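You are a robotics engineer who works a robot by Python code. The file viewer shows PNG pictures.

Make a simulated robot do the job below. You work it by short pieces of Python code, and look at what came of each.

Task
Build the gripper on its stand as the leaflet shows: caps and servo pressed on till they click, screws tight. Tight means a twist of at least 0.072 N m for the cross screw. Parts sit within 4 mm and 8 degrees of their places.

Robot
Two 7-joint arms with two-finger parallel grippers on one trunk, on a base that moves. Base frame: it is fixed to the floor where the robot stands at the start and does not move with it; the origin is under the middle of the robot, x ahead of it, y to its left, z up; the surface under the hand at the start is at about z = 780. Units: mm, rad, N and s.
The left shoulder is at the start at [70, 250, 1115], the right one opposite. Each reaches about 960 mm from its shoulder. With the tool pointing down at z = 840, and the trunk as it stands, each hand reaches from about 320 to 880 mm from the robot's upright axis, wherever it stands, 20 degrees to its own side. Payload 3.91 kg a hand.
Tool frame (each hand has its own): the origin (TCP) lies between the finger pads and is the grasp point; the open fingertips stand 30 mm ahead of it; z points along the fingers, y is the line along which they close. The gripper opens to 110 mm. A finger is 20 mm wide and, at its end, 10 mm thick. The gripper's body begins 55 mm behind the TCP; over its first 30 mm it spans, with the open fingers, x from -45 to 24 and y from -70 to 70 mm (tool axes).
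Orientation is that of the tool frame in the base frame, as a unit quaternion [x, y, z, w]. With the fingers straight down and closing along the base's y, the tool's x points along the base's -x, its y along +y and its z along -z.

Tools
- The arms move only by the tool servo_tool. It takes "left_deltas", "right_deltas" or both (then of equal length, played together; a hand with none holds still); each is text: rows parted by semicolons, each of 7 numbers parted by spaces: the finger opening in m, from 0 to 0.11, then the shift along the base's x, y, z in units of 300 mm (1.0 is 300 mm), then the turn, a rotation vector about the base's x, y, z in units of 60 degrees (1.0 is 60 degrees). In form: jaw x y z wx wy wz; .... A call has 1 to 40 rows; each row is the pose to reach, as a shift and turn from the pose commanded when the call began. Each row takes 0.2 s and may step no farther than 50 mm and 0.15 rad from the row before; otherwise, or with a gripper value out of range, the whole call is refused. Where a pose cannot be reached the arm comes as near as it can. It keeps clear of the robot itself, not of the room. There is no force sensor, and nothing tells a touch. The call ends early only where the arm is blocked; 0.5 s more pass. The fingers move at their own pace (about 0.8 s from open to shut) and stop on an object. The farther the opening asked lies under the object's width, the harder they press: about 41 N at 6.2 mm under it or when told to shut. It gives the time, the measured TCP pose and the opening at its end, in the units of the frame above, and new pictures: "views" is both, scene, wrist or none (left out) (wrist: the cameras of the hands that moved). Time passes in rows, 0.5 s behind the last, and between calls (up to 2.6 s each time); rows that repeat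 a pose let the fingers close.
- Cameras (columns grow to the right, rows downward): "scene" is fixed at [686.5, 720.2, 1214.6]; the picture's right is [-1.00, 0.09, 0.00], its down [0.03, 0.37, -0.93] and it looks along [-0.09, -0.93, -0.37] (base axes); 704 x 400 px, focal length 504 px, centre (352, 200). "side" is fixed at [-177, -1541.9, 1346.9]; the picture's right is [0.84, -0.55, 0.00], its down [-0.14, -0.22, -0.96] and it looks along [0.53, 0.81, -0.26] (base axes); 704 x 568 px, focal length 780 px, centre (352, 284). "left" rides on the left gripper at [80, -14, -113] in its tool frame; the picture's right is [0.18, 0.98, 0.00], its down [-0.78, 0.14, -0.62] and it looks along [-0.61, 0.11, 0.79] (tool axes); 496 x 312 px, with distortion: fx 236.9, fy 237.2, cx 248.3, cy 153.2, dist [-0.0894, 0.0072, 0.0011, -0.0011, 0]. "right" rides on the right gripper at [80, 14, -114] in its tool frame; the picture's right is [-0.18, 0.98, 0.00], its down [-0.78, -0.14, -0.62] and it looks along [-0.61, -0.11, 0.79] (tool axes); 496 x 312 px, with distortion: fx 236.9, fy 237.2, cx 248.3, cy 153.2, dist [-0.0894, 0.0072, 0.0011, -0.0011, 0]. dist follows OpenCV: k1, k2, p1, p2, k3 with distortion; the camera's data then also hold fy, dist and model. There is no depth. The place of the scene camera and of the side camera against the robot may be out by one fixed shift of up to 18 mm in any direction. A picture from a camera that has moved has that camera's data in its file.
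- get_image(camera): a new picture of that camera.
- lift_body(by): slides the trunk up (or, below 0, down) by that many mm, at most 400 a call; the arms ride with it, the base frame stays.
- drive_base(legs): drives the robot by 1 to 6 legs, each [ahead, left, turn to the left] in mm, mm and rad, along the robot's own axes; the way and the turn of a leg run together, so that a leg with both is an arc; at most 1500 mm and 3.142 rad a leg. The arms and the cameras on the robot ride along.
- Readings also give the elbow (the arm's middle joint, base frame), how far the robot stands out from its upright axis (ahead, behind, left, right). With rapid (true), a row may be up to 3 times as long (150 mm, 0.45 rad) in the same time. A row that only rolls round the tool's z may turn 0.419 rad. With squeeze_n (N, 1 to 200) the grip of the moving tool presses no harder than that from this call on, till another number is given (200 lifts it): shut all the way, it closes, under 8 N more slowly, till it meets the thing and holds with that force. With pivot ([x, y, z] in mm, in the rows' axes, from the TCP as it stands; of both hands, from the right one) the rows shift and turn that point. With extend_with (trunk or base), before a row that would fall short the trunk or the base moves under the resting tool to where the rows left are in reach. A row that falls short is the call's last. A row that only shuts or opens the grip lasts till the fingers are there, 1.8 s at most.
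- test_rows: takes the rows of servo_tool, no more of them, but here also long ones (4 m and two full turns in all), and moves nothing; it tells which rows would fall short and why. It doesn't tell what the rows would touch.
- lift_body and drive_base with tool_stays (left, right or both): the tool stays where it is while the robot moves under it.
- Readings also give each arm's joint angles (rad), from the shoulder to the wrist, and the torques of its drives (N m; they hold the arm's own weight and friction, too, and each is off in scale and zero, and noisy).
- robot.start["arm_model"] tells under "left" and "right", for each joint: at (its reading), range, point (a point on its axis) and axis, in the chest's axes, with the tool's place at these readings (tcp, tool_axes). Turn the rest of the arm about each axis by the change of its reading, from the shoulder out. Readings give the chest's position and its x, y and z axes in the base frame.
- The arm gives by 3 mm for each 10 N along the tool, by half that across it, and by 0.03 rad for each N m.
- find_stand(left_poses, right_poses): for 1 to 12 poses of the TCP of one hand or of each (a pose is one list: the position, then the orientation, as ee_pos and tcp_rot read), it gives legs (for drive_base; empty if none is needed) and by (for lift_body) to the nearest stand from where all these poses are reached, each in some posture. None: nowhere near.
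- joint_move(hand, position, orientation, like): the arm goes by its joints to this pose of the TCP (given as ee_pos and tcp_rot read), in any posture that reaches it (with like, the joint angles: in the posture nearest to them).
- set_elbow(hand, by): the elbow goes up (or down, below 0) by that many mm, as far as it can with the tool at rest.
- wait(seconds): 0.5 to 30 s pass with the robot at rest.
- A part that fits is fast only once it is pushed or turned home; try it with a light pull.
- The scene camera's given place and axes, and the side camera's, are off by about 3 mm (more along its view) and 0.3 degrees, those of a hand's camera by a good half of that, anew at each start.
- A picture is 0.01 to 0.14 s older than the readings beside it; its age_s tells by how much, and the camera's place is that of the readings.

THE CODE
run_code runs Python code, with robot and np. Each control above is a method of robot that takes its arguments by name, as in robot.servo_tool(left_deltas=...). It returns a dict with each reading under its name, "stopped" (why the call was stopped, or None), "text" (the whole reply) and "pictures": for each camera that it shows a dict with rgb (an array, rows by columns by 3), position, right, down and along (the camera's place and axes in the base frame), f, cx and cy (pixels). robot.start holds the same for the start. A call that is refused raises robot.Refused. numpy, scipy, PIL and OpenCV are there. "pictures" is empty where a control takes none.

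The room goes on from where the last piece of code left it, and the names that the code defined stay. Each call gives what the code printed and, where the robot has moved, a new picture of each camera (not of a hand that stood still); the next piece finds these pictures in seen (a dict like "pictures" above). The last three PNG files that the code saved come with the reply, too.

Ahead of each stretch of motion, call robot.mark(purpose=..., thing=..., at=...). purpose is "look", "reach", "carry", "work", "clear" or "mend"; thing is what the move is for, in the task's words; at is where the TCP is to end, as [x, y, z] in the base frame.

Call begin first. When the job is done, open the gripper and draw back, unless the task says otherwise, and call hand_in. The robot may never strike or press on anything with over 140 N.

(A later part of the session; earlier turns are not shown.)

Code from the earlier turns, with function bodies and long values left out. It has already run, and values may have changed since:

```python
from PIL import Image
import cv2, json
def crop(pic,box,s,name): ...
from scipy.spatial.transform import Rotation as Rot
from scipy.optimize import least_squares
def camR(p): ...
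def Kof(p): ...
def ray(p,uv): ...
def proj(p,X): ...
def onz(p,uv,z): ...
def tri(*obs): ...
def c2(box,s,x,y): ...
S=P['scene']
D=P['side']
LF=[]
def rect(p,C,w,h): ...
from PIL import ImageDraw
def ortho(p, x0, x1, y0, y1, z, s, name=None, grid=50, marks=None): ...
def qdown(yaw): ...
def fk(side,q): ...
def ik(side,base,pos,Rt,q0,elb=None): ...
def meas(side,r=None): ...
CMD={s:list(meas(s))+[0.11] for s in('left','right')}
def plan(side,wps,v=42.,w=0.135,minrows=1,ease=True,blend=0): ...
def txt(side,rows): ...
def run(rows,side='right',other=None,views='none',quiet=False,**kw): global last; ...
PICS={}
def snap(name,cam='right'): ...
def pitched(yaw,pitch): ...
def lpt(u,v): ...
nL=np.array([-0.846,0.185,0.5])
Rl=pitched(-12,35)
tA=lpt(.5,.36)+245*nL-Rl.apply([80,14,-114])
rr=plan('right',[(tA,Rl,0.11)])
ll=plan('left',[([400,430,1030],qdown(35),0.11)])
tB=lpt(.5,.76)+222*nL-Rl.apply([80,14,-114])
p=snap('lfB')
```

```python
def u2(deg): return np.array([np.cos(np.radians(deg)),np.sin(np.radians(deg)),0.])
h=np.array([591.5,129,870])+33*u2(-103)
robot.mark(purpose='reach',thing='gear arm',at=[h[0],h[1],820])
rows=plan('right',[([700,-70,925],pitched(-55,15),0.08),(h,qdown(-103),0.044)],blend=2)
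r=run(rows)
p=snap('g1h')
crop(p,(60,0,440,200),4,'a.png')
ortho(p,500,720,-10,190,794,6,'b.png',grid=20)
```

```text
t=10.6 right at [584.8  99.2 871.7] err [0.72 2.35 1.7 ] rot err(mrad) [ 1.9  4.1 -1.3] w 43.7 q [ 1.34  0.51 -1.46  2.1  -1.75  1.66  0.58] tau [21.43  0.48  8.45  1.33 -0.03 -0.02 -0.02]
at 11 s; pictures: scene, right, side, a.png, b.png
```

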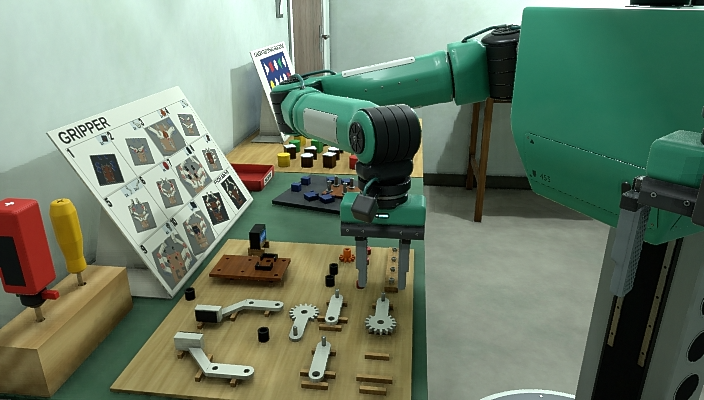

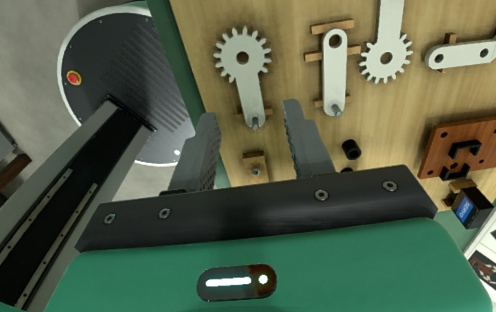

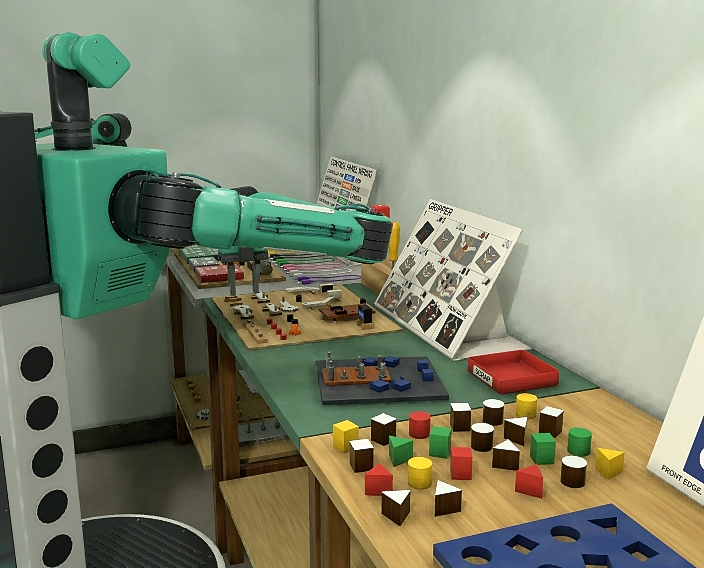

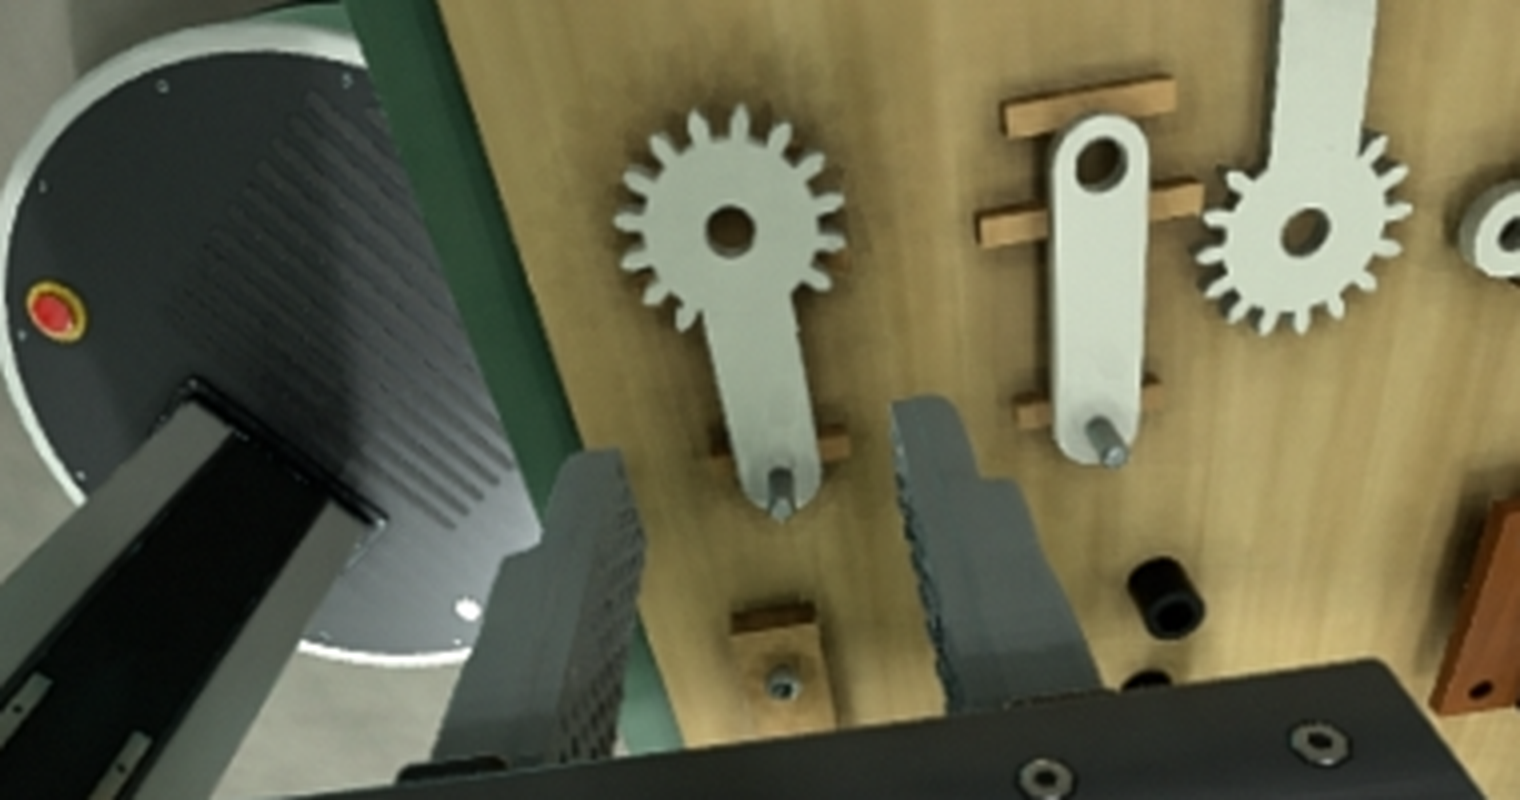

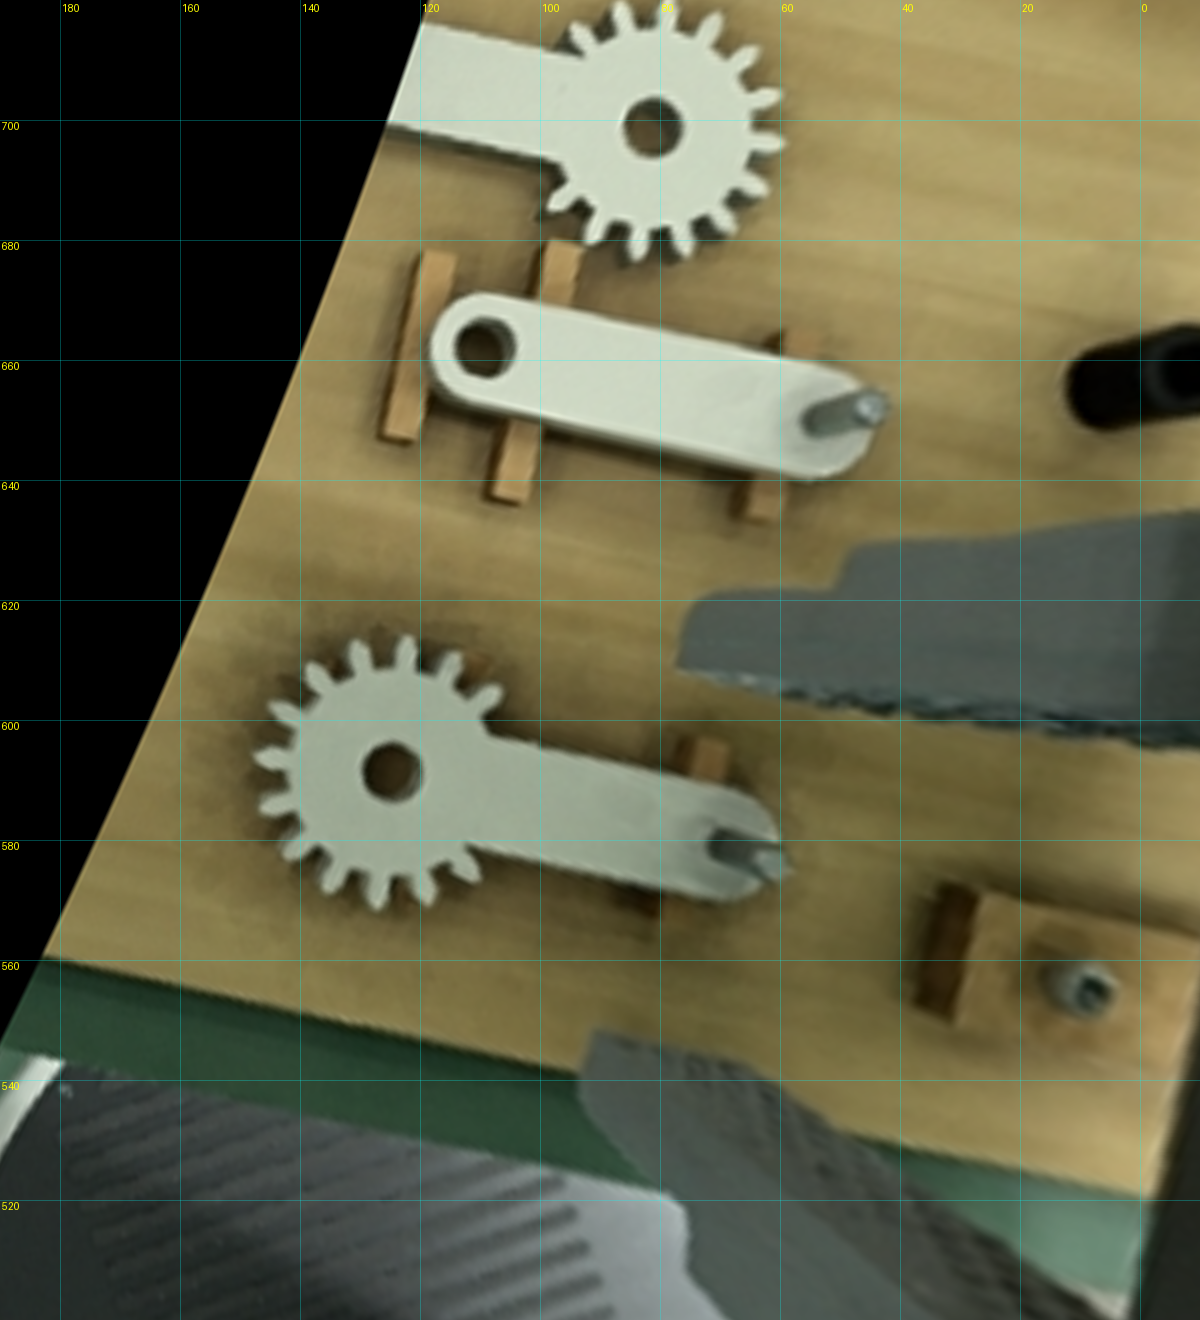

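```python
bS=(100,210);bG=(60,0);bD=(200,270);b0=(330,20)
pg=PICS['g1h'];p0=PICS['r0']
feat={'g1hole':[(S,c2(bS,4,1122,448)),(pg,c2(bG,4,730,231)),(D,c2(bD,7,296,258))],
'g2hole':[(S,c2(bS,4,817,407)),(pg,c2(bG,4,1305,231)),(D,c2(bD,7,627,262)),(p0,c2(b0,6,779,597))],
'l1hole':[(S,c2(bS,4,926,433)),(pg,c2(bG,4,1101,164)),(D,c2(bD,7,489,241)),(p0,c2(b0,6,905,500))],
'l1pin':[(S,c2(bS,4,949,320)),(pg,c2(bG,4,1115,456))],
'g1pin':[(S,c2(bS,4,1133,332)),(pg,c2(bG,4,781,509))],
'screw1':[(S,c2(bS,4,1167,277)),(pg,c2(bG,4,784,688)),(p0,c2(b0,6,741,241))],
'rest':[(S,c2(bS,4,967,463)),(pg,c2(bG,4,1003,105))],
'boardc':[(S,c2(bS,4,1256,156)),(D,c2(bD,7,343,549)),(p0,c2(b0,6,337,60))],
'boardc2':[(S,c2(bS,4,513,117)),(D,c2(bD,7,1415,410))],
}
for k,v in feat.items(): print(k,tri(*v),tri(*v[:2])[0])
crop(seen['scene'],(340,230,430,350),10,'a.png')
crop(seen['side'],(215,255,315,335),12,'b.png')
def tool2cam(p):
    t,R=p['tcp']; return R.inv().apply(p['position']-t), (R.inv().as_matrix()@camR(p).T).T
for k in PICS: print(k,*[np.array2string(a.ravel(),precision=4) for a in tool2cam(PICS[k])])
```

```text
g1hole (array([592.28, 126.67, 794.87]), [2.02, 2.38, 0.92]) [590.76 123.73 789.48]
g2hole (array([699.34,  83.26, 789.5 ]), [1.93, 4.26, 0.62, 1.55]) [700.66  78.08 784.15]
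l1hole (array([660.55, 113.47, 796.09]), [1.76, 4.48, 0.71, 1.93]) [661.26 108.81 790.63]
l1pin (array([649.16,  50.6 , 801.23]), [1.06, 1.92]) [649.16  50.6  801.23]
g1pin (array([577.86,  65.24, 800.25]), [0.33, 0.56]) [577.86  65.24 800.25]
screw1 (array([557.23,  18.19, 799.46]), [2.17, 3.57, 0.99]) [553.5    2.41 786.33]
rest (array([647.18, 125.45, 788.33]), [0.65, 1.24]) [647.18 125.45 788.33]
boardc (array([ 494.32, -109.83,  781.38]), [0.56, 0.99, 0.86]) [ 493.97 -112.33  781.  ]
boardc2 (array([ 845.87, -185.08,  781.65]), [0.13, 0.11]) [ 845.87 -185.08  781.65]
r0 [  80.829    15.3    -114.4386] [-0.1789  0.9839 -0.001  -0.7749 -0.1416 -0.616  -0.6062 -0.1094  0.7877]
r1 [  78.7473   15.864  -113.6363] [-0.1792  0.9838  0.     -0.7759 -0.1413 -0.6149 -0.6049 -0.1103  0.7886]
lfA [  80.3003   15.7931 -114.6845] [-0.1768  0.9842 -0.0006 -0.775  -0.1396 -0.6163 -0.6067 -0.1085  0.7875]
lfB [  80.3598   15.4252 -113.3879] [-0.1792  0.9838  0.0015 -0.7746 -0.1402 -0.6167 -0.6065 -0.1117  0.7872]
g1h [  78.2353   15.4433 -113.2966] [-0.1782  0.984   0.0011 -0.7751 -0.1396 -0.6162 -0.6062 -0.1106  0.7876]
at 11 s; pictures: a.png, b.png
```

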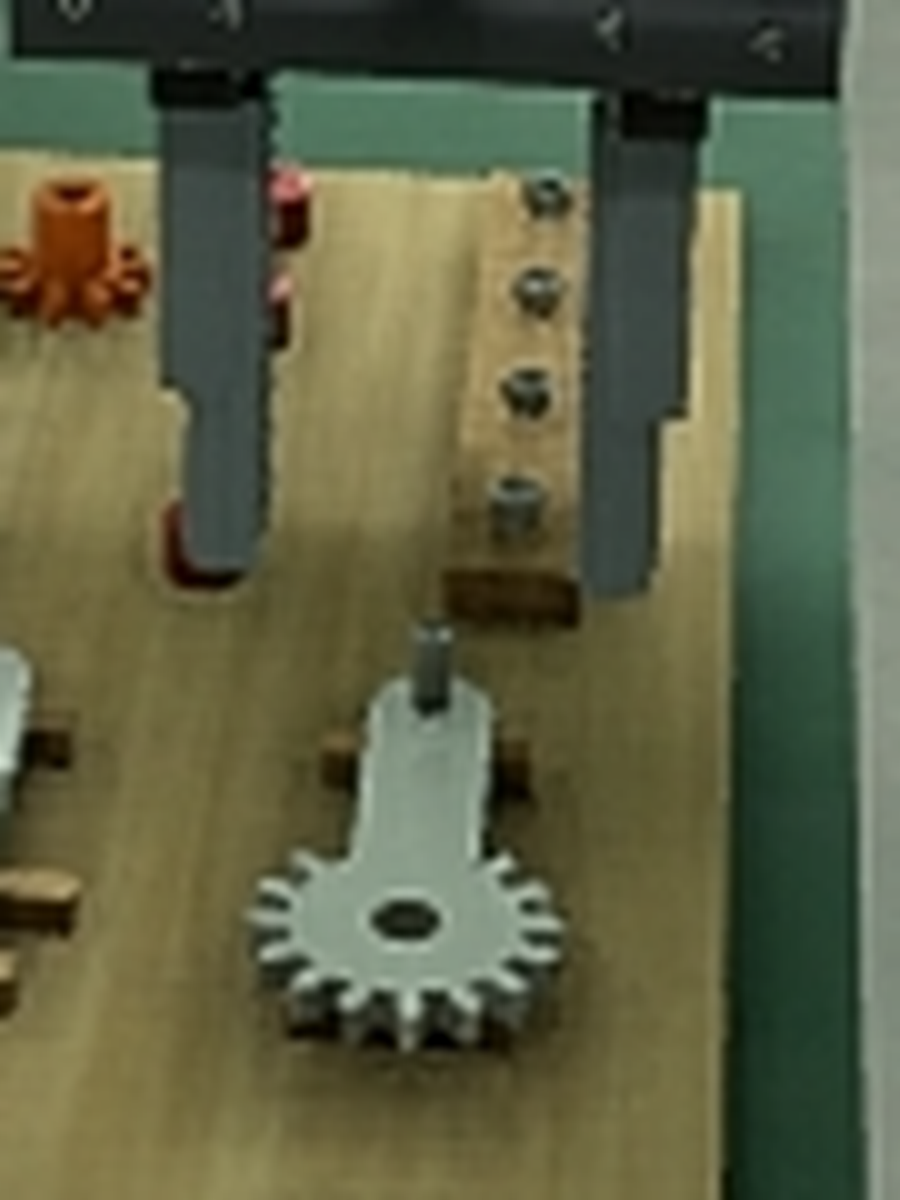

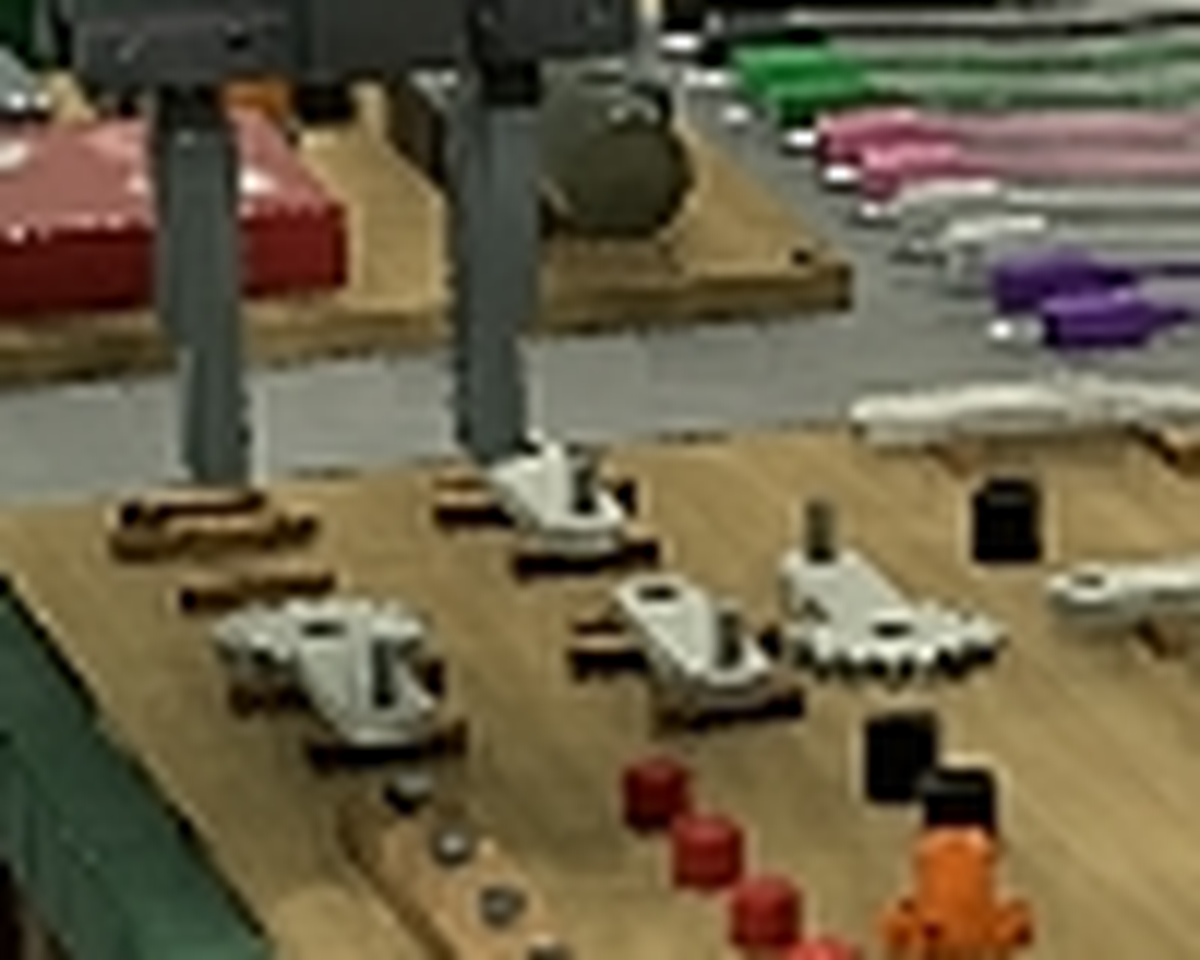

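```python
PICS['S']=S;PICS['D']=D
def gray(p):
    if 'g' not in p: p['g']=cv2.cvtColor(p['rgb'],cv2.COLOR_RGB2GRAY).astype(np.float32)
    return p['g']
def patch(p,X,e1,e2,half,s):
    a=np.arange(-half,half+1e-6,1/s);u,v=np.meshgrid(a,a)
    uv=proj(p,X+u.reshape(-1,1)*e1+v.reshape(-1,1)*e2).reshape(len(a),len(a),2).astype(np.float32)
    H,W=p['rgb'].shape[:2]
    ok=uv.min()>1 and uv[...,0].max()<W-2 and uv[...,1].max()<H-2
    return cv2.remap(gray(p),uv[...,0],uv[...,1],cv2.INTER_CUBIC,borderMode=cv2.BORDER_REPLICATE),ok
def match(pa,pb,X,e1,e2,half=15,srch=10,s=2,blur=1.5):
    A,oa=patch(pa,X,e1,e2,half,s);B,ob=patch(pb,X,e1,e2,half+srch,s)
    if not oa or not patch(pb,X,e1,e2,half,0.3)[1]: return None,0
    A=cv2.GaussianBlur(A,(0,0),blur*s);B=cv2.GaussianBlur(B,(0,0),blur*s)
    M=cv2.matchTemplate(B,A,cv2.TM_CCOEFF_NORMED);j,i=np.unravel_index(M.argmax(),M.shape)
    if i in(0,M.shape[1]-1) or j in(0,M.shape[0]-1): return None,0
    di=.5*(M[j,i-1]-M[j,i+1])/(M[j,i-1]-2*M[j,i]+M[j,i+1]);dj=.5*(M[j-1,i]-M[j+1,i])/(M[j-1,i]-2*M[j,i]+M[j+1,i])
    Y=X+((i+di)/s-srch)*e1+((j+dj)/s-srch)*e2
    return proj(pb,Y)[0],M.max()
OBS={}  # name -> {pic:uv}
e1=(LF[1]-LF[0]);e1/=np.linalg.norm(e1);e2=(LF[3]-LF[0]);e2/=np.linalg.norm(e2)
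k=0
for u in np.linspace(.09,.91,9):
  for v in np.linspace(.15,.9,6):
    X=lpt(u,v);o={'S':proj(S,X)[0]}
    for n in['D','lfA','lfB','r1']:
        uv,c=match(S,PICS[n],X,e1,e2,half=20,srch=10,blur=2.0)
        if c>0.93:o[n]=uv
    if len(o)>=3:OBS['L%d'%k]=o;k+=1
print(k,{n:sum(n in o for o in OBS.values()) for n in PICS})
ex,ey=np.eye(3)[:2]
for nm,X,hf in[('g1',[591,125,794],24),('g2',[699,82,789],22),('l1',[661,110,794],13),('l2',[685,224,794],13),('f1a',[770,211,796],12),('f1b',[809,203,796],12),('f2a',[738,68,796],12),('f2b',[778,60,796],12)]:
    X=np.array(X,float);o={'S':proj(S,X)[0]};cs={}
    for n in['r0','r1','g1h']:
        uv,c=match(S,PICS[n],X,ex,ey,half=hf,srch=10,blur=1.2);cs[n]=round(float(c),2)
        if c>0.85:o[n]=uv
    print(nm,cs)
    if len(o)>=2:OBS[nm]=o
nmof={id(v):k for k,v in PICS.items()}
for k,v in feat.items():
    if 'pin' in k or k=='screw1':continue
    OBS[k]={nmof[id(p)]:np.array(uv) for p,uv in v}
bs=(255,160);bd=(300,335);br=(160,35)
for i,(a,b,c) in enumerate([((885,442),(122,208),(972,343)),((1103,203),(178,530),(233,127)),((443,118),(1190,480),(122,830)),((137,323),(1018,176),(706,960)),((963,130),(247,207),(487,358)),((904,178),(232,134),(688,410)),((773,148),(492,237),(455,549)),((720,188),(477,176),(601,584)),((650,130),(663,230),(421,671)),((596,172),(640,170),(561,705))]):
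    OBS['st%d'%i]={'S':np.array(c2(bs,8,*a)),'D':np.array(c2(bd,8,*b)),'r0':np.array(c2(br,7,*c))}
MT0=np.mean([tool2cam(PICS[k])[0] for k in['r0','r1','lfA','lfB','g1h']],0)
MR0=Rot.from_matrix([tool2cam(PICS[k])[1].T for k in['r0','r1','lfA','lfB','g1h']]).mean()  # cam->tool
def toolpose(p):
    t,R=p['tcp'];Rc=Rot.from_matrix(camR(p).T)*MR0.inv();tc=p['position']-Rc.apply(MT0)
    return (t+tc)/2,Rot.concatenate([R,Rc]).mean()
def withpose(p,pos,Rc):
    q=dict(p);M=Rc.as_matrix();q.update(position=pos,right=M[:,0],down=M[:,1],along=M[:,2]);return q
from scipy.sparse import lil_matrix
def BA(OBS,verbose=True):
    names=sorted({n for o in OBS.values() for n in o});pts=list(OBS)
    base={n:(toolpose(PICS[n]) if 'tcp' in PICS[n] else (PICS[n]['position'],Rot.from_matrix(camR(PICS[n]).T))) for n in names}
    X0=np.array([tri(*[(PICS[n],uv) for n,uv in OBS[k].items()])[0] for k in pts])
    idx={n:[i for i,k in enumerate(pts) if n in OBS[k]] for n in names}
    UV={n:np.array([OBS[pts[i]][n] for i in idx[n]]) for n in names}
    def cams(x):
        out={}
        for i,n in enumerate(names):
            d=x[9+6*i:15+6*i];t,R=base[n];R=Rot.from_rotvec(d[3:]/1000)*R;t=t+d[:3]
            if 'tcp' in PICS[n]: out[n]=withpose(PICS[n],t+R.apply(MT0+x[:3]),R*Rot.from_rotvec(x[3:6]/1000)*MR0)
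            else: out[n]=withpose(PICS[n],t+x[6:9],R)
        return out
    nc=9+6*len(names)
    sig=np.r_[[1.5]*3,[3]*3,[8]*3,np.concatenate([[.6]*3+[1.2]*3 if 'tcp' in PICS[n] else [3]*3+[5]*3 for n in names])]
    def f(x):
        C=cams(x);X=x[nc:].reshape(-1,3)
        return np.r_[x[:nc]/sig,np.concatenate([(proj(C[n],X[idx[n]])-UV[n]).ravel()/.3 for n in names])]
    r=least_squares(f,np.r_[np.zeros(nc),X0.ravel()],loss='soft_l1',f_scale=2)
    cov=np.linalg.inv(r.jac.T@r.jac);sd=np.sqrt(np.diag(cov))
    if verbose:
        print('rms',np.sqrt(np.mean(r.fun[nc:]**2))*.3,'handeye',r.x[:6],sd[:6],'shift',r.x[6:9])
        for i,n in enumerate(names):print(n,r.x[9+6*i:15+6*i])
    return r.x[:6],cams(r.x),{k:(r.x[nc+3*i:nc+3*i+3],sd[nc+3*i:nc+3*i+3]) for i,k in enumerate(pts)}
HE,C,XP=BA(OBS)
for k,v in XP.items():
    if k[0]!='L':print(k,*v)
```

```text
42 {'r0': 0, 'r1': 21, 'lfA': 23, 'lfB': 17, 'g1h': 0, 'S': 42, 'D': 42}
g1 {'r0': 0.0, 'r1': 0.0, 'g1h': 0.95}
g2 {'r0': 0.78, 'r1': 0.85, 'g1h': 0.93}
l1 {'r0': 0.81, 'r1': 0.81, 'g1h': 0.88}
l2 {'r0': 0.0, 'r1': 0.79, 'g1h': 0.0}
f1a {'r0': 0.0, 'r1': 0.83, 'g1h': 0.0}
f1b {'r0': 0.0, 'r1': 0.87, 'g1h': 0.0}
f2a {'r0': 0.78, 'r1': 0.92, 'g1h': 0.95}
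f2b {'r0': 0.84, 'r1': 0.74, 'g1h': 0.0}
rms 0.14169424024737526 handeye [-0.23 -2.   -0.24 -0.56 -0.45  0.38] [0.67 0.73 1.03 1.61 1.76 1.24] shift [-0.86 -4.75  5.17]
D [ 0.83  0.18  0.89 -0.37 -0.59  2.66]
S [-0.95 -0.83 -0.19  0.67 -0.33  0.25]
g1h [ 0.03  0.12 -0.53  0.07  0.19 -0.06]
lfA [-0.38 -0.29 -0.37 -0.09  0.33 -0.54]
lfB [ 0.14  0.03  0.57  0.15 -0.22  0.43]
r0 [-0.16  0.06  0.09  0.56  0.26  0.27]
r1 [ 0.38  0.08  0.2   0.06 -0.46 -0.07]
g1 [589.89 122.39 800.48] [0.66 0.75 1.58]
g2 [697.68  76.01 793.26] [0.66 0.83 1.5 ]
l1 [659.77 106.89 800.18] [0.63 0.75 1.51]
f1b [807.51 197.37 800.37] [0.72 0.9  1.4 ]
f2a [736.56  62.06 800.39] [0.6  0.68 1.35]
g1hole [590.68 127.47 800.79] [0.65 0.71 1.49]
g2hole [697.31  82.1  793.48] [0.6  0.68 1.37]
l1hole [658.84 112.34 800.43] [0.61 0.68 1.4 ]
rest [645.01 128.49 798.47] [0.63 0.71 1.5 ]
boardc [ 492.72 -113.21  786.93] [0.74 0.86 1.47]
boardc2 [ 843.49 -186.34  787.71] [0.78 1.02 1.33]
st0 [ 564.92 -268.84  792.12] [0.76 0.83 1.42]
st1 [ 476.   -445.09  791.65] [0.86 0.95 1.53]
st2 [ 678.96 -548.66  792.85] [0.93 1.02 1.43]
st3 [ 769.2  -371.96  792.39] [0.85 0.92 1.37]
st4 [ 528.58 -389.19  838.34] [0.8  0.86 1.42]
st5 [ 550.78 -345.03  838.61] [0.79 0.83 1.41]
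st6 [ 582.3  -410.94  826.91] [0.82 0.88 1.4 ]
st7 [ 600.56 -375.73  827.  ] [0.81 0.85 1.38]
st8 [ 617.64 -429.35  827.13] [0.83 0.89 1.38]
st9 [ 635.79 -393.7   827.05] [0.81 0.87 1.37]
at 11 s; pictures: none, as the robot has not moved
```

```python
MT=MT0+HE[:3];MR=Rot.from_rotvec(HE[3:]/1000)*MR0
print(MT,MR.as_matrix().T)
def cal(p):
    t,R=toolpose(p);return withpose(p,t+R.apply(MT),R*MR)
def toolcam(p): return withpose(p,MT,MR)
def show(p,box,s,name,pts=(),lines=(),gamma=1):
    a=p['rgb']
    if gamma!=1:a=(255*(a/255.)**gamma).astype(np.uint8)
    im=Image.fromarray(a).crop(box);im=im.resize((int(im.width*s),int(im.height*s)),Image.BICUBIC);d=ImageDraw.Draw(im)
    tf=lambda uv:((uv[0]+.5-box[0])*s,(uv[1]+.5-box[1])*s)
    for X in pts:
        u,v=tf(proj(p,X)[0]);d.line([(u-5,v),(u+5,v)],fill=(255,0,255));d.line([(u,v-5),(u,v+5)],fill=(255,0,255))
    for i,L in enumerate(lines):
        col=[(255,0,0),(0,255,255),(255,255,0),(0,255,0)][0]
        if isinstance(L,tuple):L,col=L
        d.line([tf(uv) for uv in proj(p,L)],fill=col)
    im.save(name)
def tips(w):
    return [np.array([[10,s*w/2,0],[10,s*w/2,30],[10,s*(w/2+10),30],[-10,s*(w/2+10),30],[-10,s*w/2,30],[10,s*w/2,30],[-10,s*w/2,30],[-10,s*w/2,0]]) for s in(1,-1)]
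t,R=toolpose(pg)
Sc=dict(C['S']);Sc['rgb']=seen['scene']['rgb'];Dc=dict(C['D']);Dc['rgb']=seen['side']['rgb']
L=[t+R.apply(a) for a in tips(43.7)]
show(Sc,(340,240,430,310),10,'a.png',lines=L);show(Dc,(215,255,285,315),12,'b.png',lines=L)
show(toolcam(pg),(170,80,350,200),8,'c.png',lines=tips(43.7))
```

```text
[  79.46   13.56 -114.13] [[-0.18  0.98 -0.  ]
 [-0.77 -0.14 -0.62]
 [-0.61 -0.11  0.79]]
at 11 s; pictures: a.png, b.png, c.png
```

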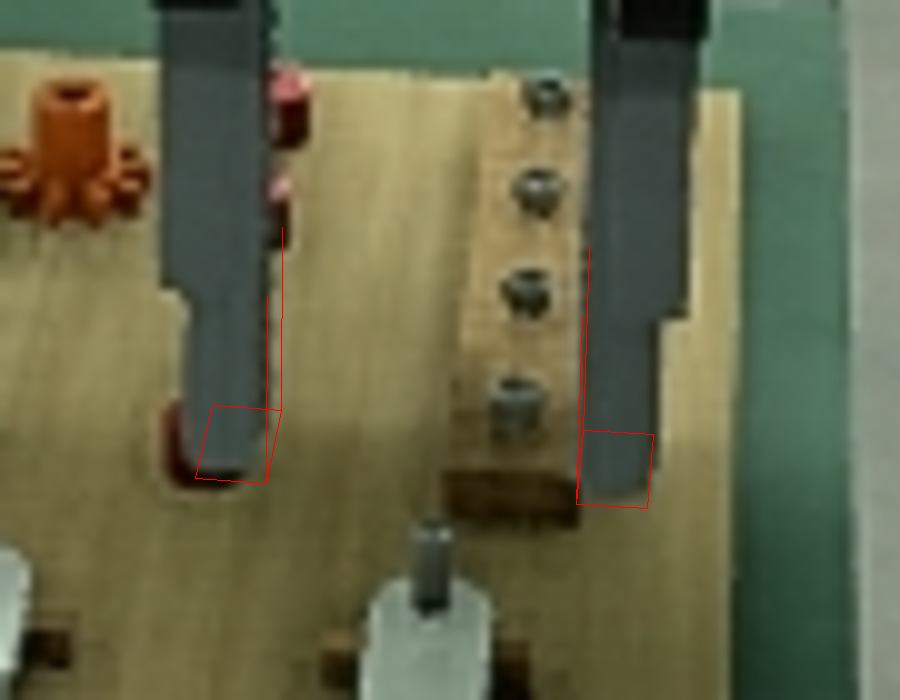

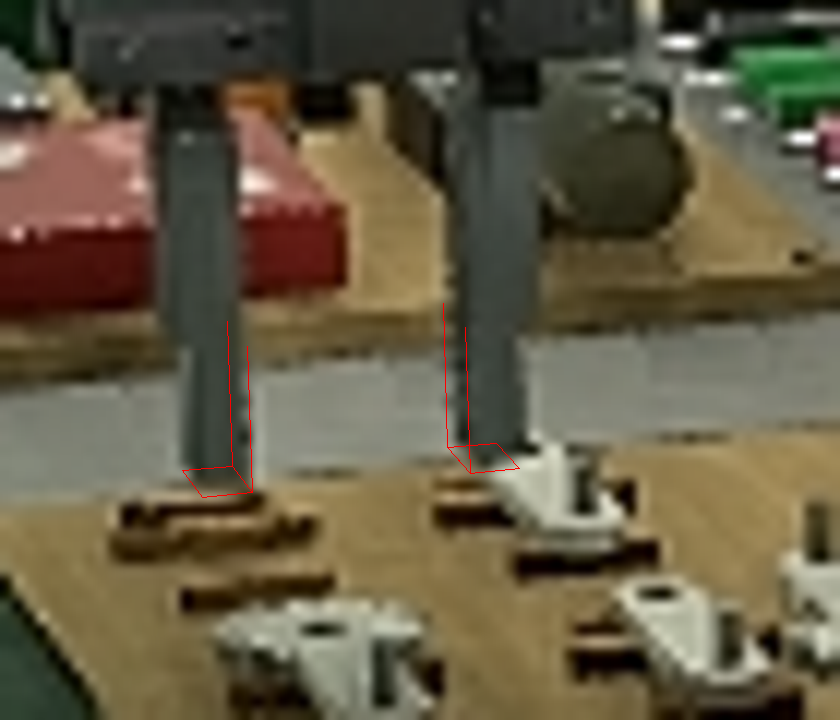

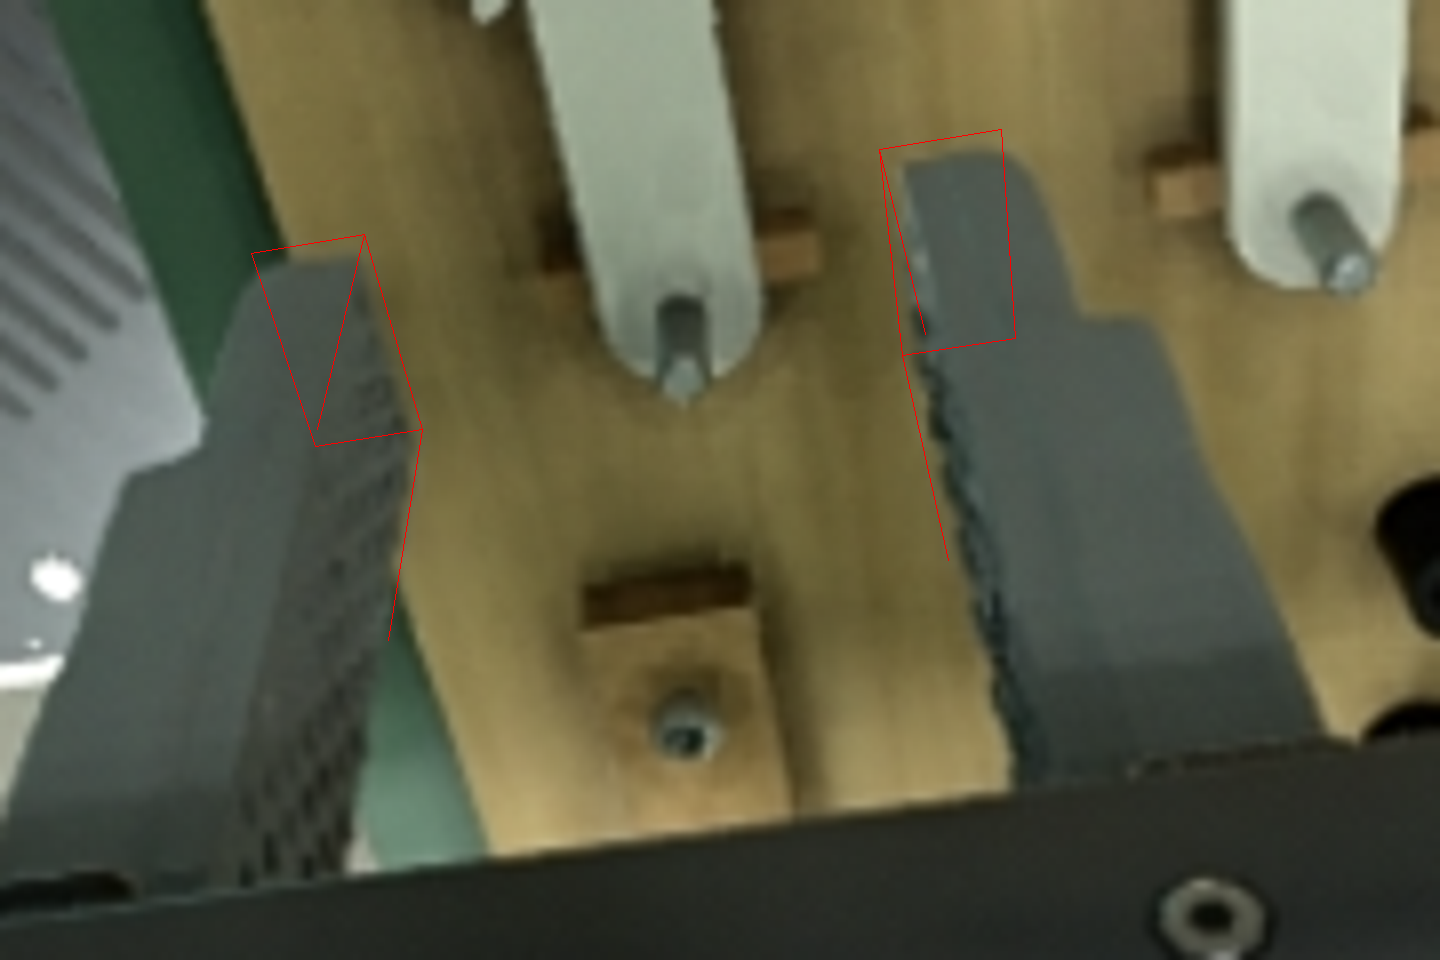

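```python
from scipy.ndimage import map_coordinates
def circ(c,r,z,a0=0,a1=360,n=24,inward=False):
    a=np.radians(np.linspace(a0,a1,n,endpoint=(a1-a0)<360));N=np.c_[np.cos(a),np.sin(a),0*a]
    return np.c_[c[0]+r*N[:,0],c[1]+r*N[:,1],z+0*a],(-N if inward else N)
def seg(a,b,z,nrm,n=10):
    t=np.linspace(0,1,n)[:,None];Pp=np.array(a)*(1-t)+np.array(b)*t
    return np.c_[Pp,np.full(n,z)],np.tile([*nrm,0],(n,1)).astype(float)
def cat(*m): return np.vstack([a[0] for a in m]),np.vstack([a[1] for a in m])
def edges(p,X,N,rng=2.5,pol=0,img=None,minG=4):
    g=gray(p) if img is None else img
    uv=proj(p,X);T=np.cross([0,0,1.],N);tv=proj(p,X+.2*T)-uv;tv/=np.linalg.norm(tv,axis=1,keepdims=True)
    nv=np.c_[tv[:,1],-tv[:,0]];nv*=np.sign(((proj(p,X+.2*N)-uv)*nv).sum(1))[:,None]
    s=np.arange(-rng-.5,rng+.51,.125);prof=0
    for o in(-.5,0,.5):
        q=uv[:,None]+s[None,:,None]*nv[:,None]+o*tv[:,None]
        prof=prof+map_coordinates(g,[q[...,1],q[...,0]],order=3,mode='nearest')/3
    d=prof[:,8:]-prof[:,:-8];s=s[4:-4]
    d=np.abs(d) if np.isscalar(pol) and pol==0 else -d*np.reshape(pol,(-1,1))
    i=d.argmax(1);G=d.max(1);H,W=g.shape
    ok=(i>0)&(i<len(s)-1)&(G>minG)&(uv[:,0]>2)&(uv[:,1]>2)&(uv[:,0]<W-3)&(uv[:,1]<H-3)
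    return uv+s[i][:,None]*nv,nv,ok,G
def place(M,x):
    R=Rot.from_euler('z',x[3],degrees=True);return R.apply(M[0])+x[:3],R.apply(M[1])
def fitflat(p,M,x0,free=(0,1,3),thick=6,pol=1,mask=None,name=None,img=None,it=4,rng=3,bias=True):
    x=np.array(x0,float);free=list(free);b=0
    for k in range(it):
        X,N=place(M,x);v=p['position']-X;v/=np.linalg.norm(v,axis=1,keepdims=True)
        vis=(N*v).sum(1)
        use=vis<0.04 if thick else np.ones(len(X),bool)
        if mask is not None: use&=mask
        q,nv,ok,G=edges(p,X,N,rng if k==0 else 1.6,pol,img);ok&=use
        def f(y):
            xx=x.copy();xx[free]=y[:-1];return np.r_[((proj(p,place(M,xx)[0])-q)*nv).sum(1)[ok]+y[-1],y[-1]*(1 if bias else 100)]
        r=least_squares(f,np.r_[x[free],b],loss='cauchy',f_scale=.25);x[free]=r.x[:-1];b=r.x[-1]
    X,N=place(M,x)
    if name:
        uv=proj(p,X);box=tuple(int(a) for a in(*(uv.min(0)-14),*(uv.max(0)+14)));s=int(min(14,1000/max(box[2]-box[0],box[3]-box[1])))
        im=Image.fromarray(p['rgb']).crop(box);im=im.resize((im.width*s,im.height*s),Image.BICUBIC);d=ImageDraw.Draw(im)
        for a,o in zip(uv,ok):
            u,v=(a+.5-box[:2])*s;d.ellipse([u-2,v-2,u+2,v+2],fill=(255,0,0) if o else (0,120,255))
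        im.save(name)
    print('fit',x,'n',ok.sum(),'rms %.2f bias %.2f'%(np.sqrt(np.mean(r.fun**2)),b))
    return x
LINK=cat(circ((0,0),5,0,n=28,inward=True),circ((0,0),9,0,90,270,16),circ((55,0),9,0,-90,90,12),seg((0,9),(55,9),0,(0,1),24),seg((0,-9),(55,-9),0,(0,-1),24))
def gearmodel(ph,n=16,rr=17.2,rt=22,skip=35,arm=True,hole=5):
    m=[circ((0,0),hole,0,n=28,inward=True)]
    if arm:m+=[seg((19,9),(55,9),0,(0,1),16),seg((19,-9),(55,-9),0,(0,-1),16),circ((55,0),9,0,-90,90,12)]
    for k in range(n):
        a=(ph+360/n*k+180)%360-180
        if abs(a)<skip:continue
        R=Rot.from_euler('z',a,degrees=True)
        for s in(1,-1):
            A,B=seg((rr+1.2,s*1.55),(rt-1.7,s*1.35),0,(0,s),2);m.append((R.apply(A),R.apply(B)))
        A,B=circ((0,0),rr,0,180/n,180/n,1);m.append((R.apply(A),R.apply(B)))
    return cat(*m)
pc=cal(pg)
ortho(pc,560,620,50,160,800.5,12,'c.png',grid=10)
xl1=fitflat(pc,LINK,[659,112.3,800.5,-102],free=(0,1,2,3),name='a.png')
GEAR=gearmodel(-5.6)
xg1=fitflat(pc,GEAR,[590.7,127.5,800.5,-102],free=(0,1,2,3),name='b.png')
```

```text
fit [ 659.15  111.44  799.71 -102.5 ] n 54 rms 0.19 bias -0.01
fit [ 590.23  126.41  798.5  -102.33] n 57 rms 0.31 bias 0.21
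at 11 s; pictures: c.png, a.png, b.png
```

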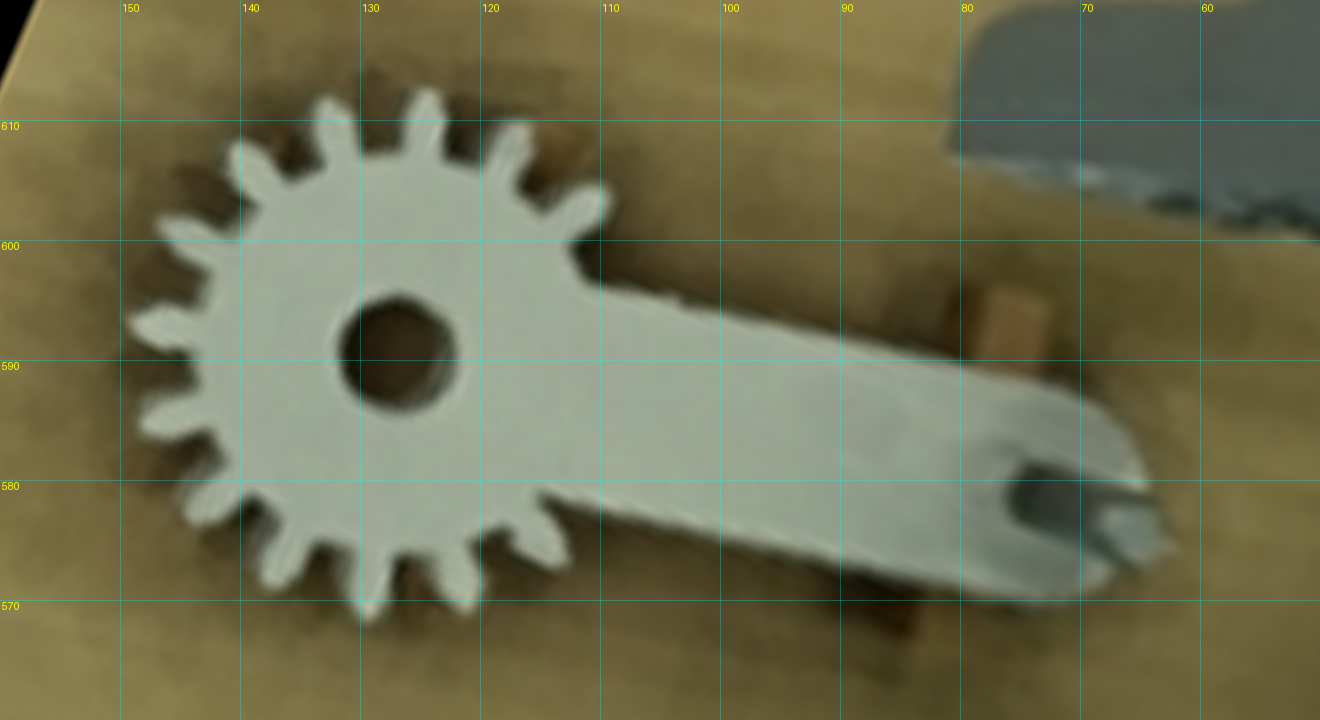

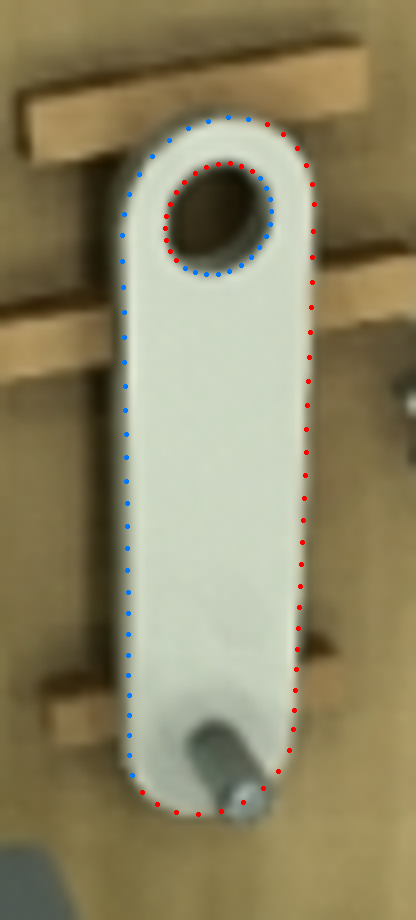

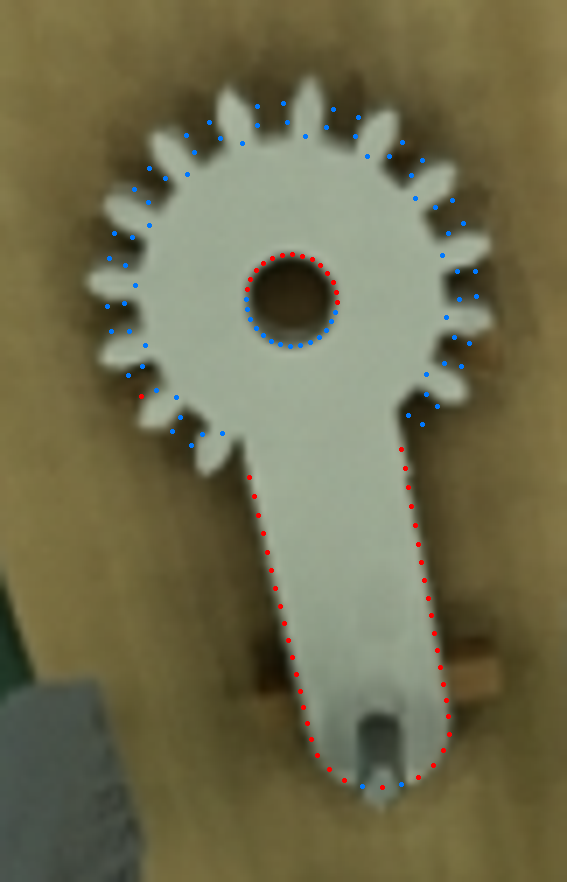

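```python
GEAR=gearmodel(5.6,rr=16.8)
xg1=fitflat(pc,GEAR,[590.3,127,800,-102.3],free=(0,1,2,3))
xg1=fitflat(pc,GEAR,[590.3,127,800,-102.3])
E=[];ER=[]
for k in['lfA','lfB','g1h']:
    t,R=toolpose(PICS[k]);c=PICS[k]['cmd'];E.append(t-c[0]);ER.append((R*c[1].inv()).as_rotvec());print(E[-1],ER[-1]*1000)
def rebase(dp,dr=(0,0,0),side='right'):
    CMD[side][0]=CMD[side][0]+dp;CMD[side][1]=Rot.from_rotvec(dr)*CMD[side][1]
rebase(np.mean(E,0),np.mean(ER,0))
g=xg1[:3]+30*u2(xg1[3]);g[2]=824.3
robot.mark(purpose='reach',thing='gear arm',at=g.tolist())
r=run(plan('right',[(g+[0,0,20],qdown(xg1[3]),0.032),(g,None,0.030)],v=20))
p=snap('g1d')
t,R=toolpose(p);print(t-CMD['right'][0],1000*(R*CMD['right'][1].inv()).as_rotvec())
x=fitflat(cal(p),GEAR,xg1,free=(0,1,2,3),name='a.png')
```

```text
fit [ 590.18  126.3   798.32 -102.32] n 90 rms 0.22 bias 0.22
fit [ 590.38  126.65  800.   -102.29] n 89 rms 0.19 bias 0.12
[0.8  2.56 1.82] [2.51 3.75 3.05]
[-0.49  0.46 -0.06] [2.32 3.75 1.41]
[0.46 1.66 1.41] [ 1.97  4.5  -1.13]
t=12.1 right at [582.5  96.  823.5] err [-1.49 -1.34 -0.8 ] rot err(mrad) [-5.9 -2.2 -5.3] w 30.3 q [ 1.27  0.51 -1.53  2.08 -1.85  1.61  0.56] tau [21.34  0.1   8.49  2.   -0.02 -0.03 -0.04]
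[-1.72 -0.85 -1.26] [-6.42 -1.95 -4.55]
fit [ 589.8   125.65  799.06 -102.29] n 90 rms 0.23 bias 0.20
at 12 s; pictures: scene, right, side, a.png
```

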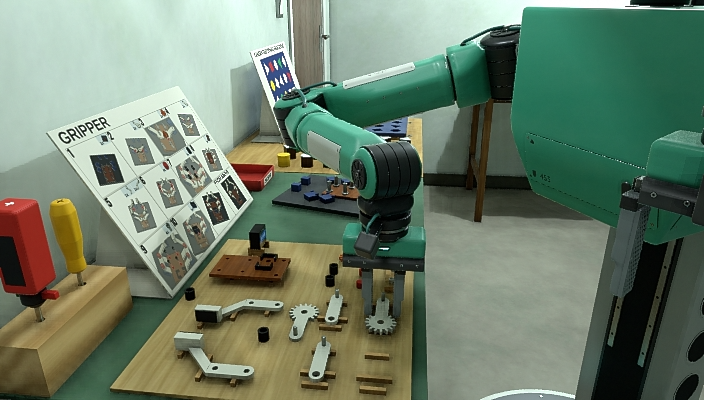

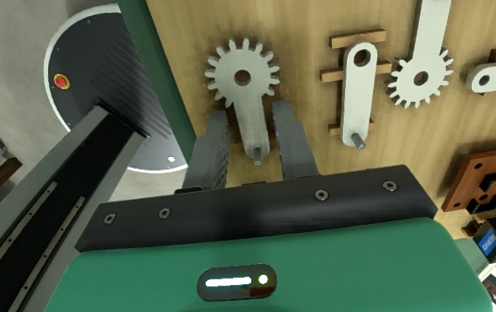

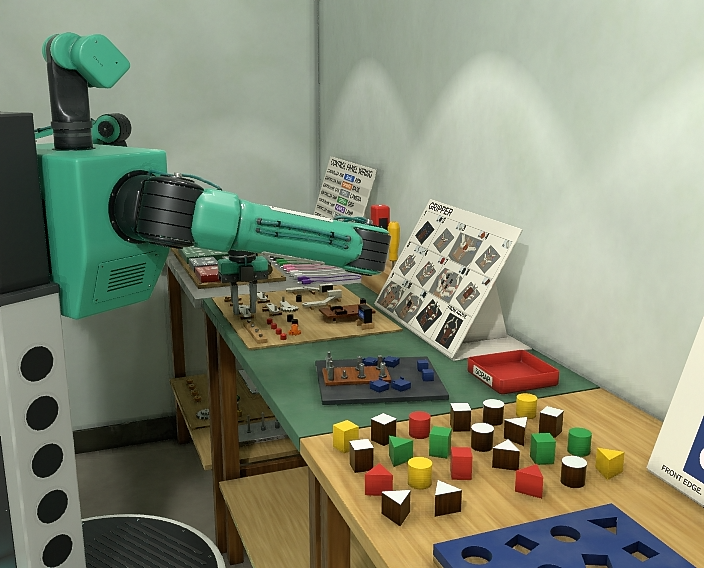

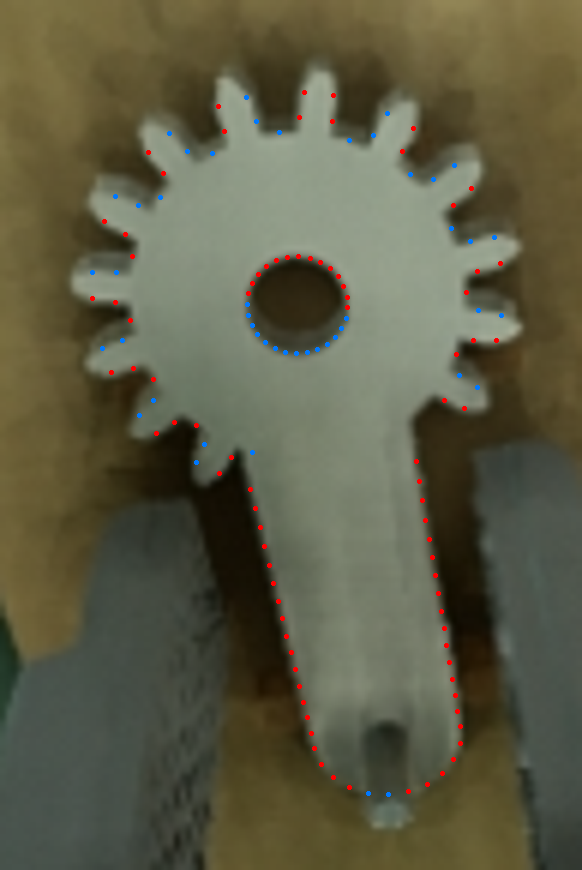

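```python
FL=Rot.from_quat([0,1,0,0])
def handcam(p): return withpose(p,FL.apply(MT),FL*MR)   # hand frame: x ahead (camera looks), y left, z up
xh0=fitflat(handcam(PICS['g1d']),GEAR,[-30,0,-24.3,0],free=(0,1,2,3))
def grip(w=0.0,**kw):
    c=CMD['right'];return run([(c[0],c[1],w)],**kw)
r=grip(0.0,squeeze_n=25)
p=snap('g1c')
xh=fitflat(handcam(p),GEAR,[-30,0,-24.3,0],free=(0,1,2,3),name='a.png')
```

```text
fit [-30.07   0.88 -24.3    0.29] n 90 rms 0.23 bias 0.21
t=13.3 right at [583.2  96.8 823.7] err [-0.79 -0.54 -0.6 ] rot err(mrad) [-7.2 -0.6 -3.7] w 17.3 q [ 1.27  0.51 -1.52  2.08 -1.84  1.61  0.56] tau [21.79  0.    8.51  2.    0.02  0.06 -0.05]
fit [-29.96   0.29 -24.42   0.07] n 77 rms 0.42 bias -0.00
at 13 s; pictures: scene, right, side, a.png
```

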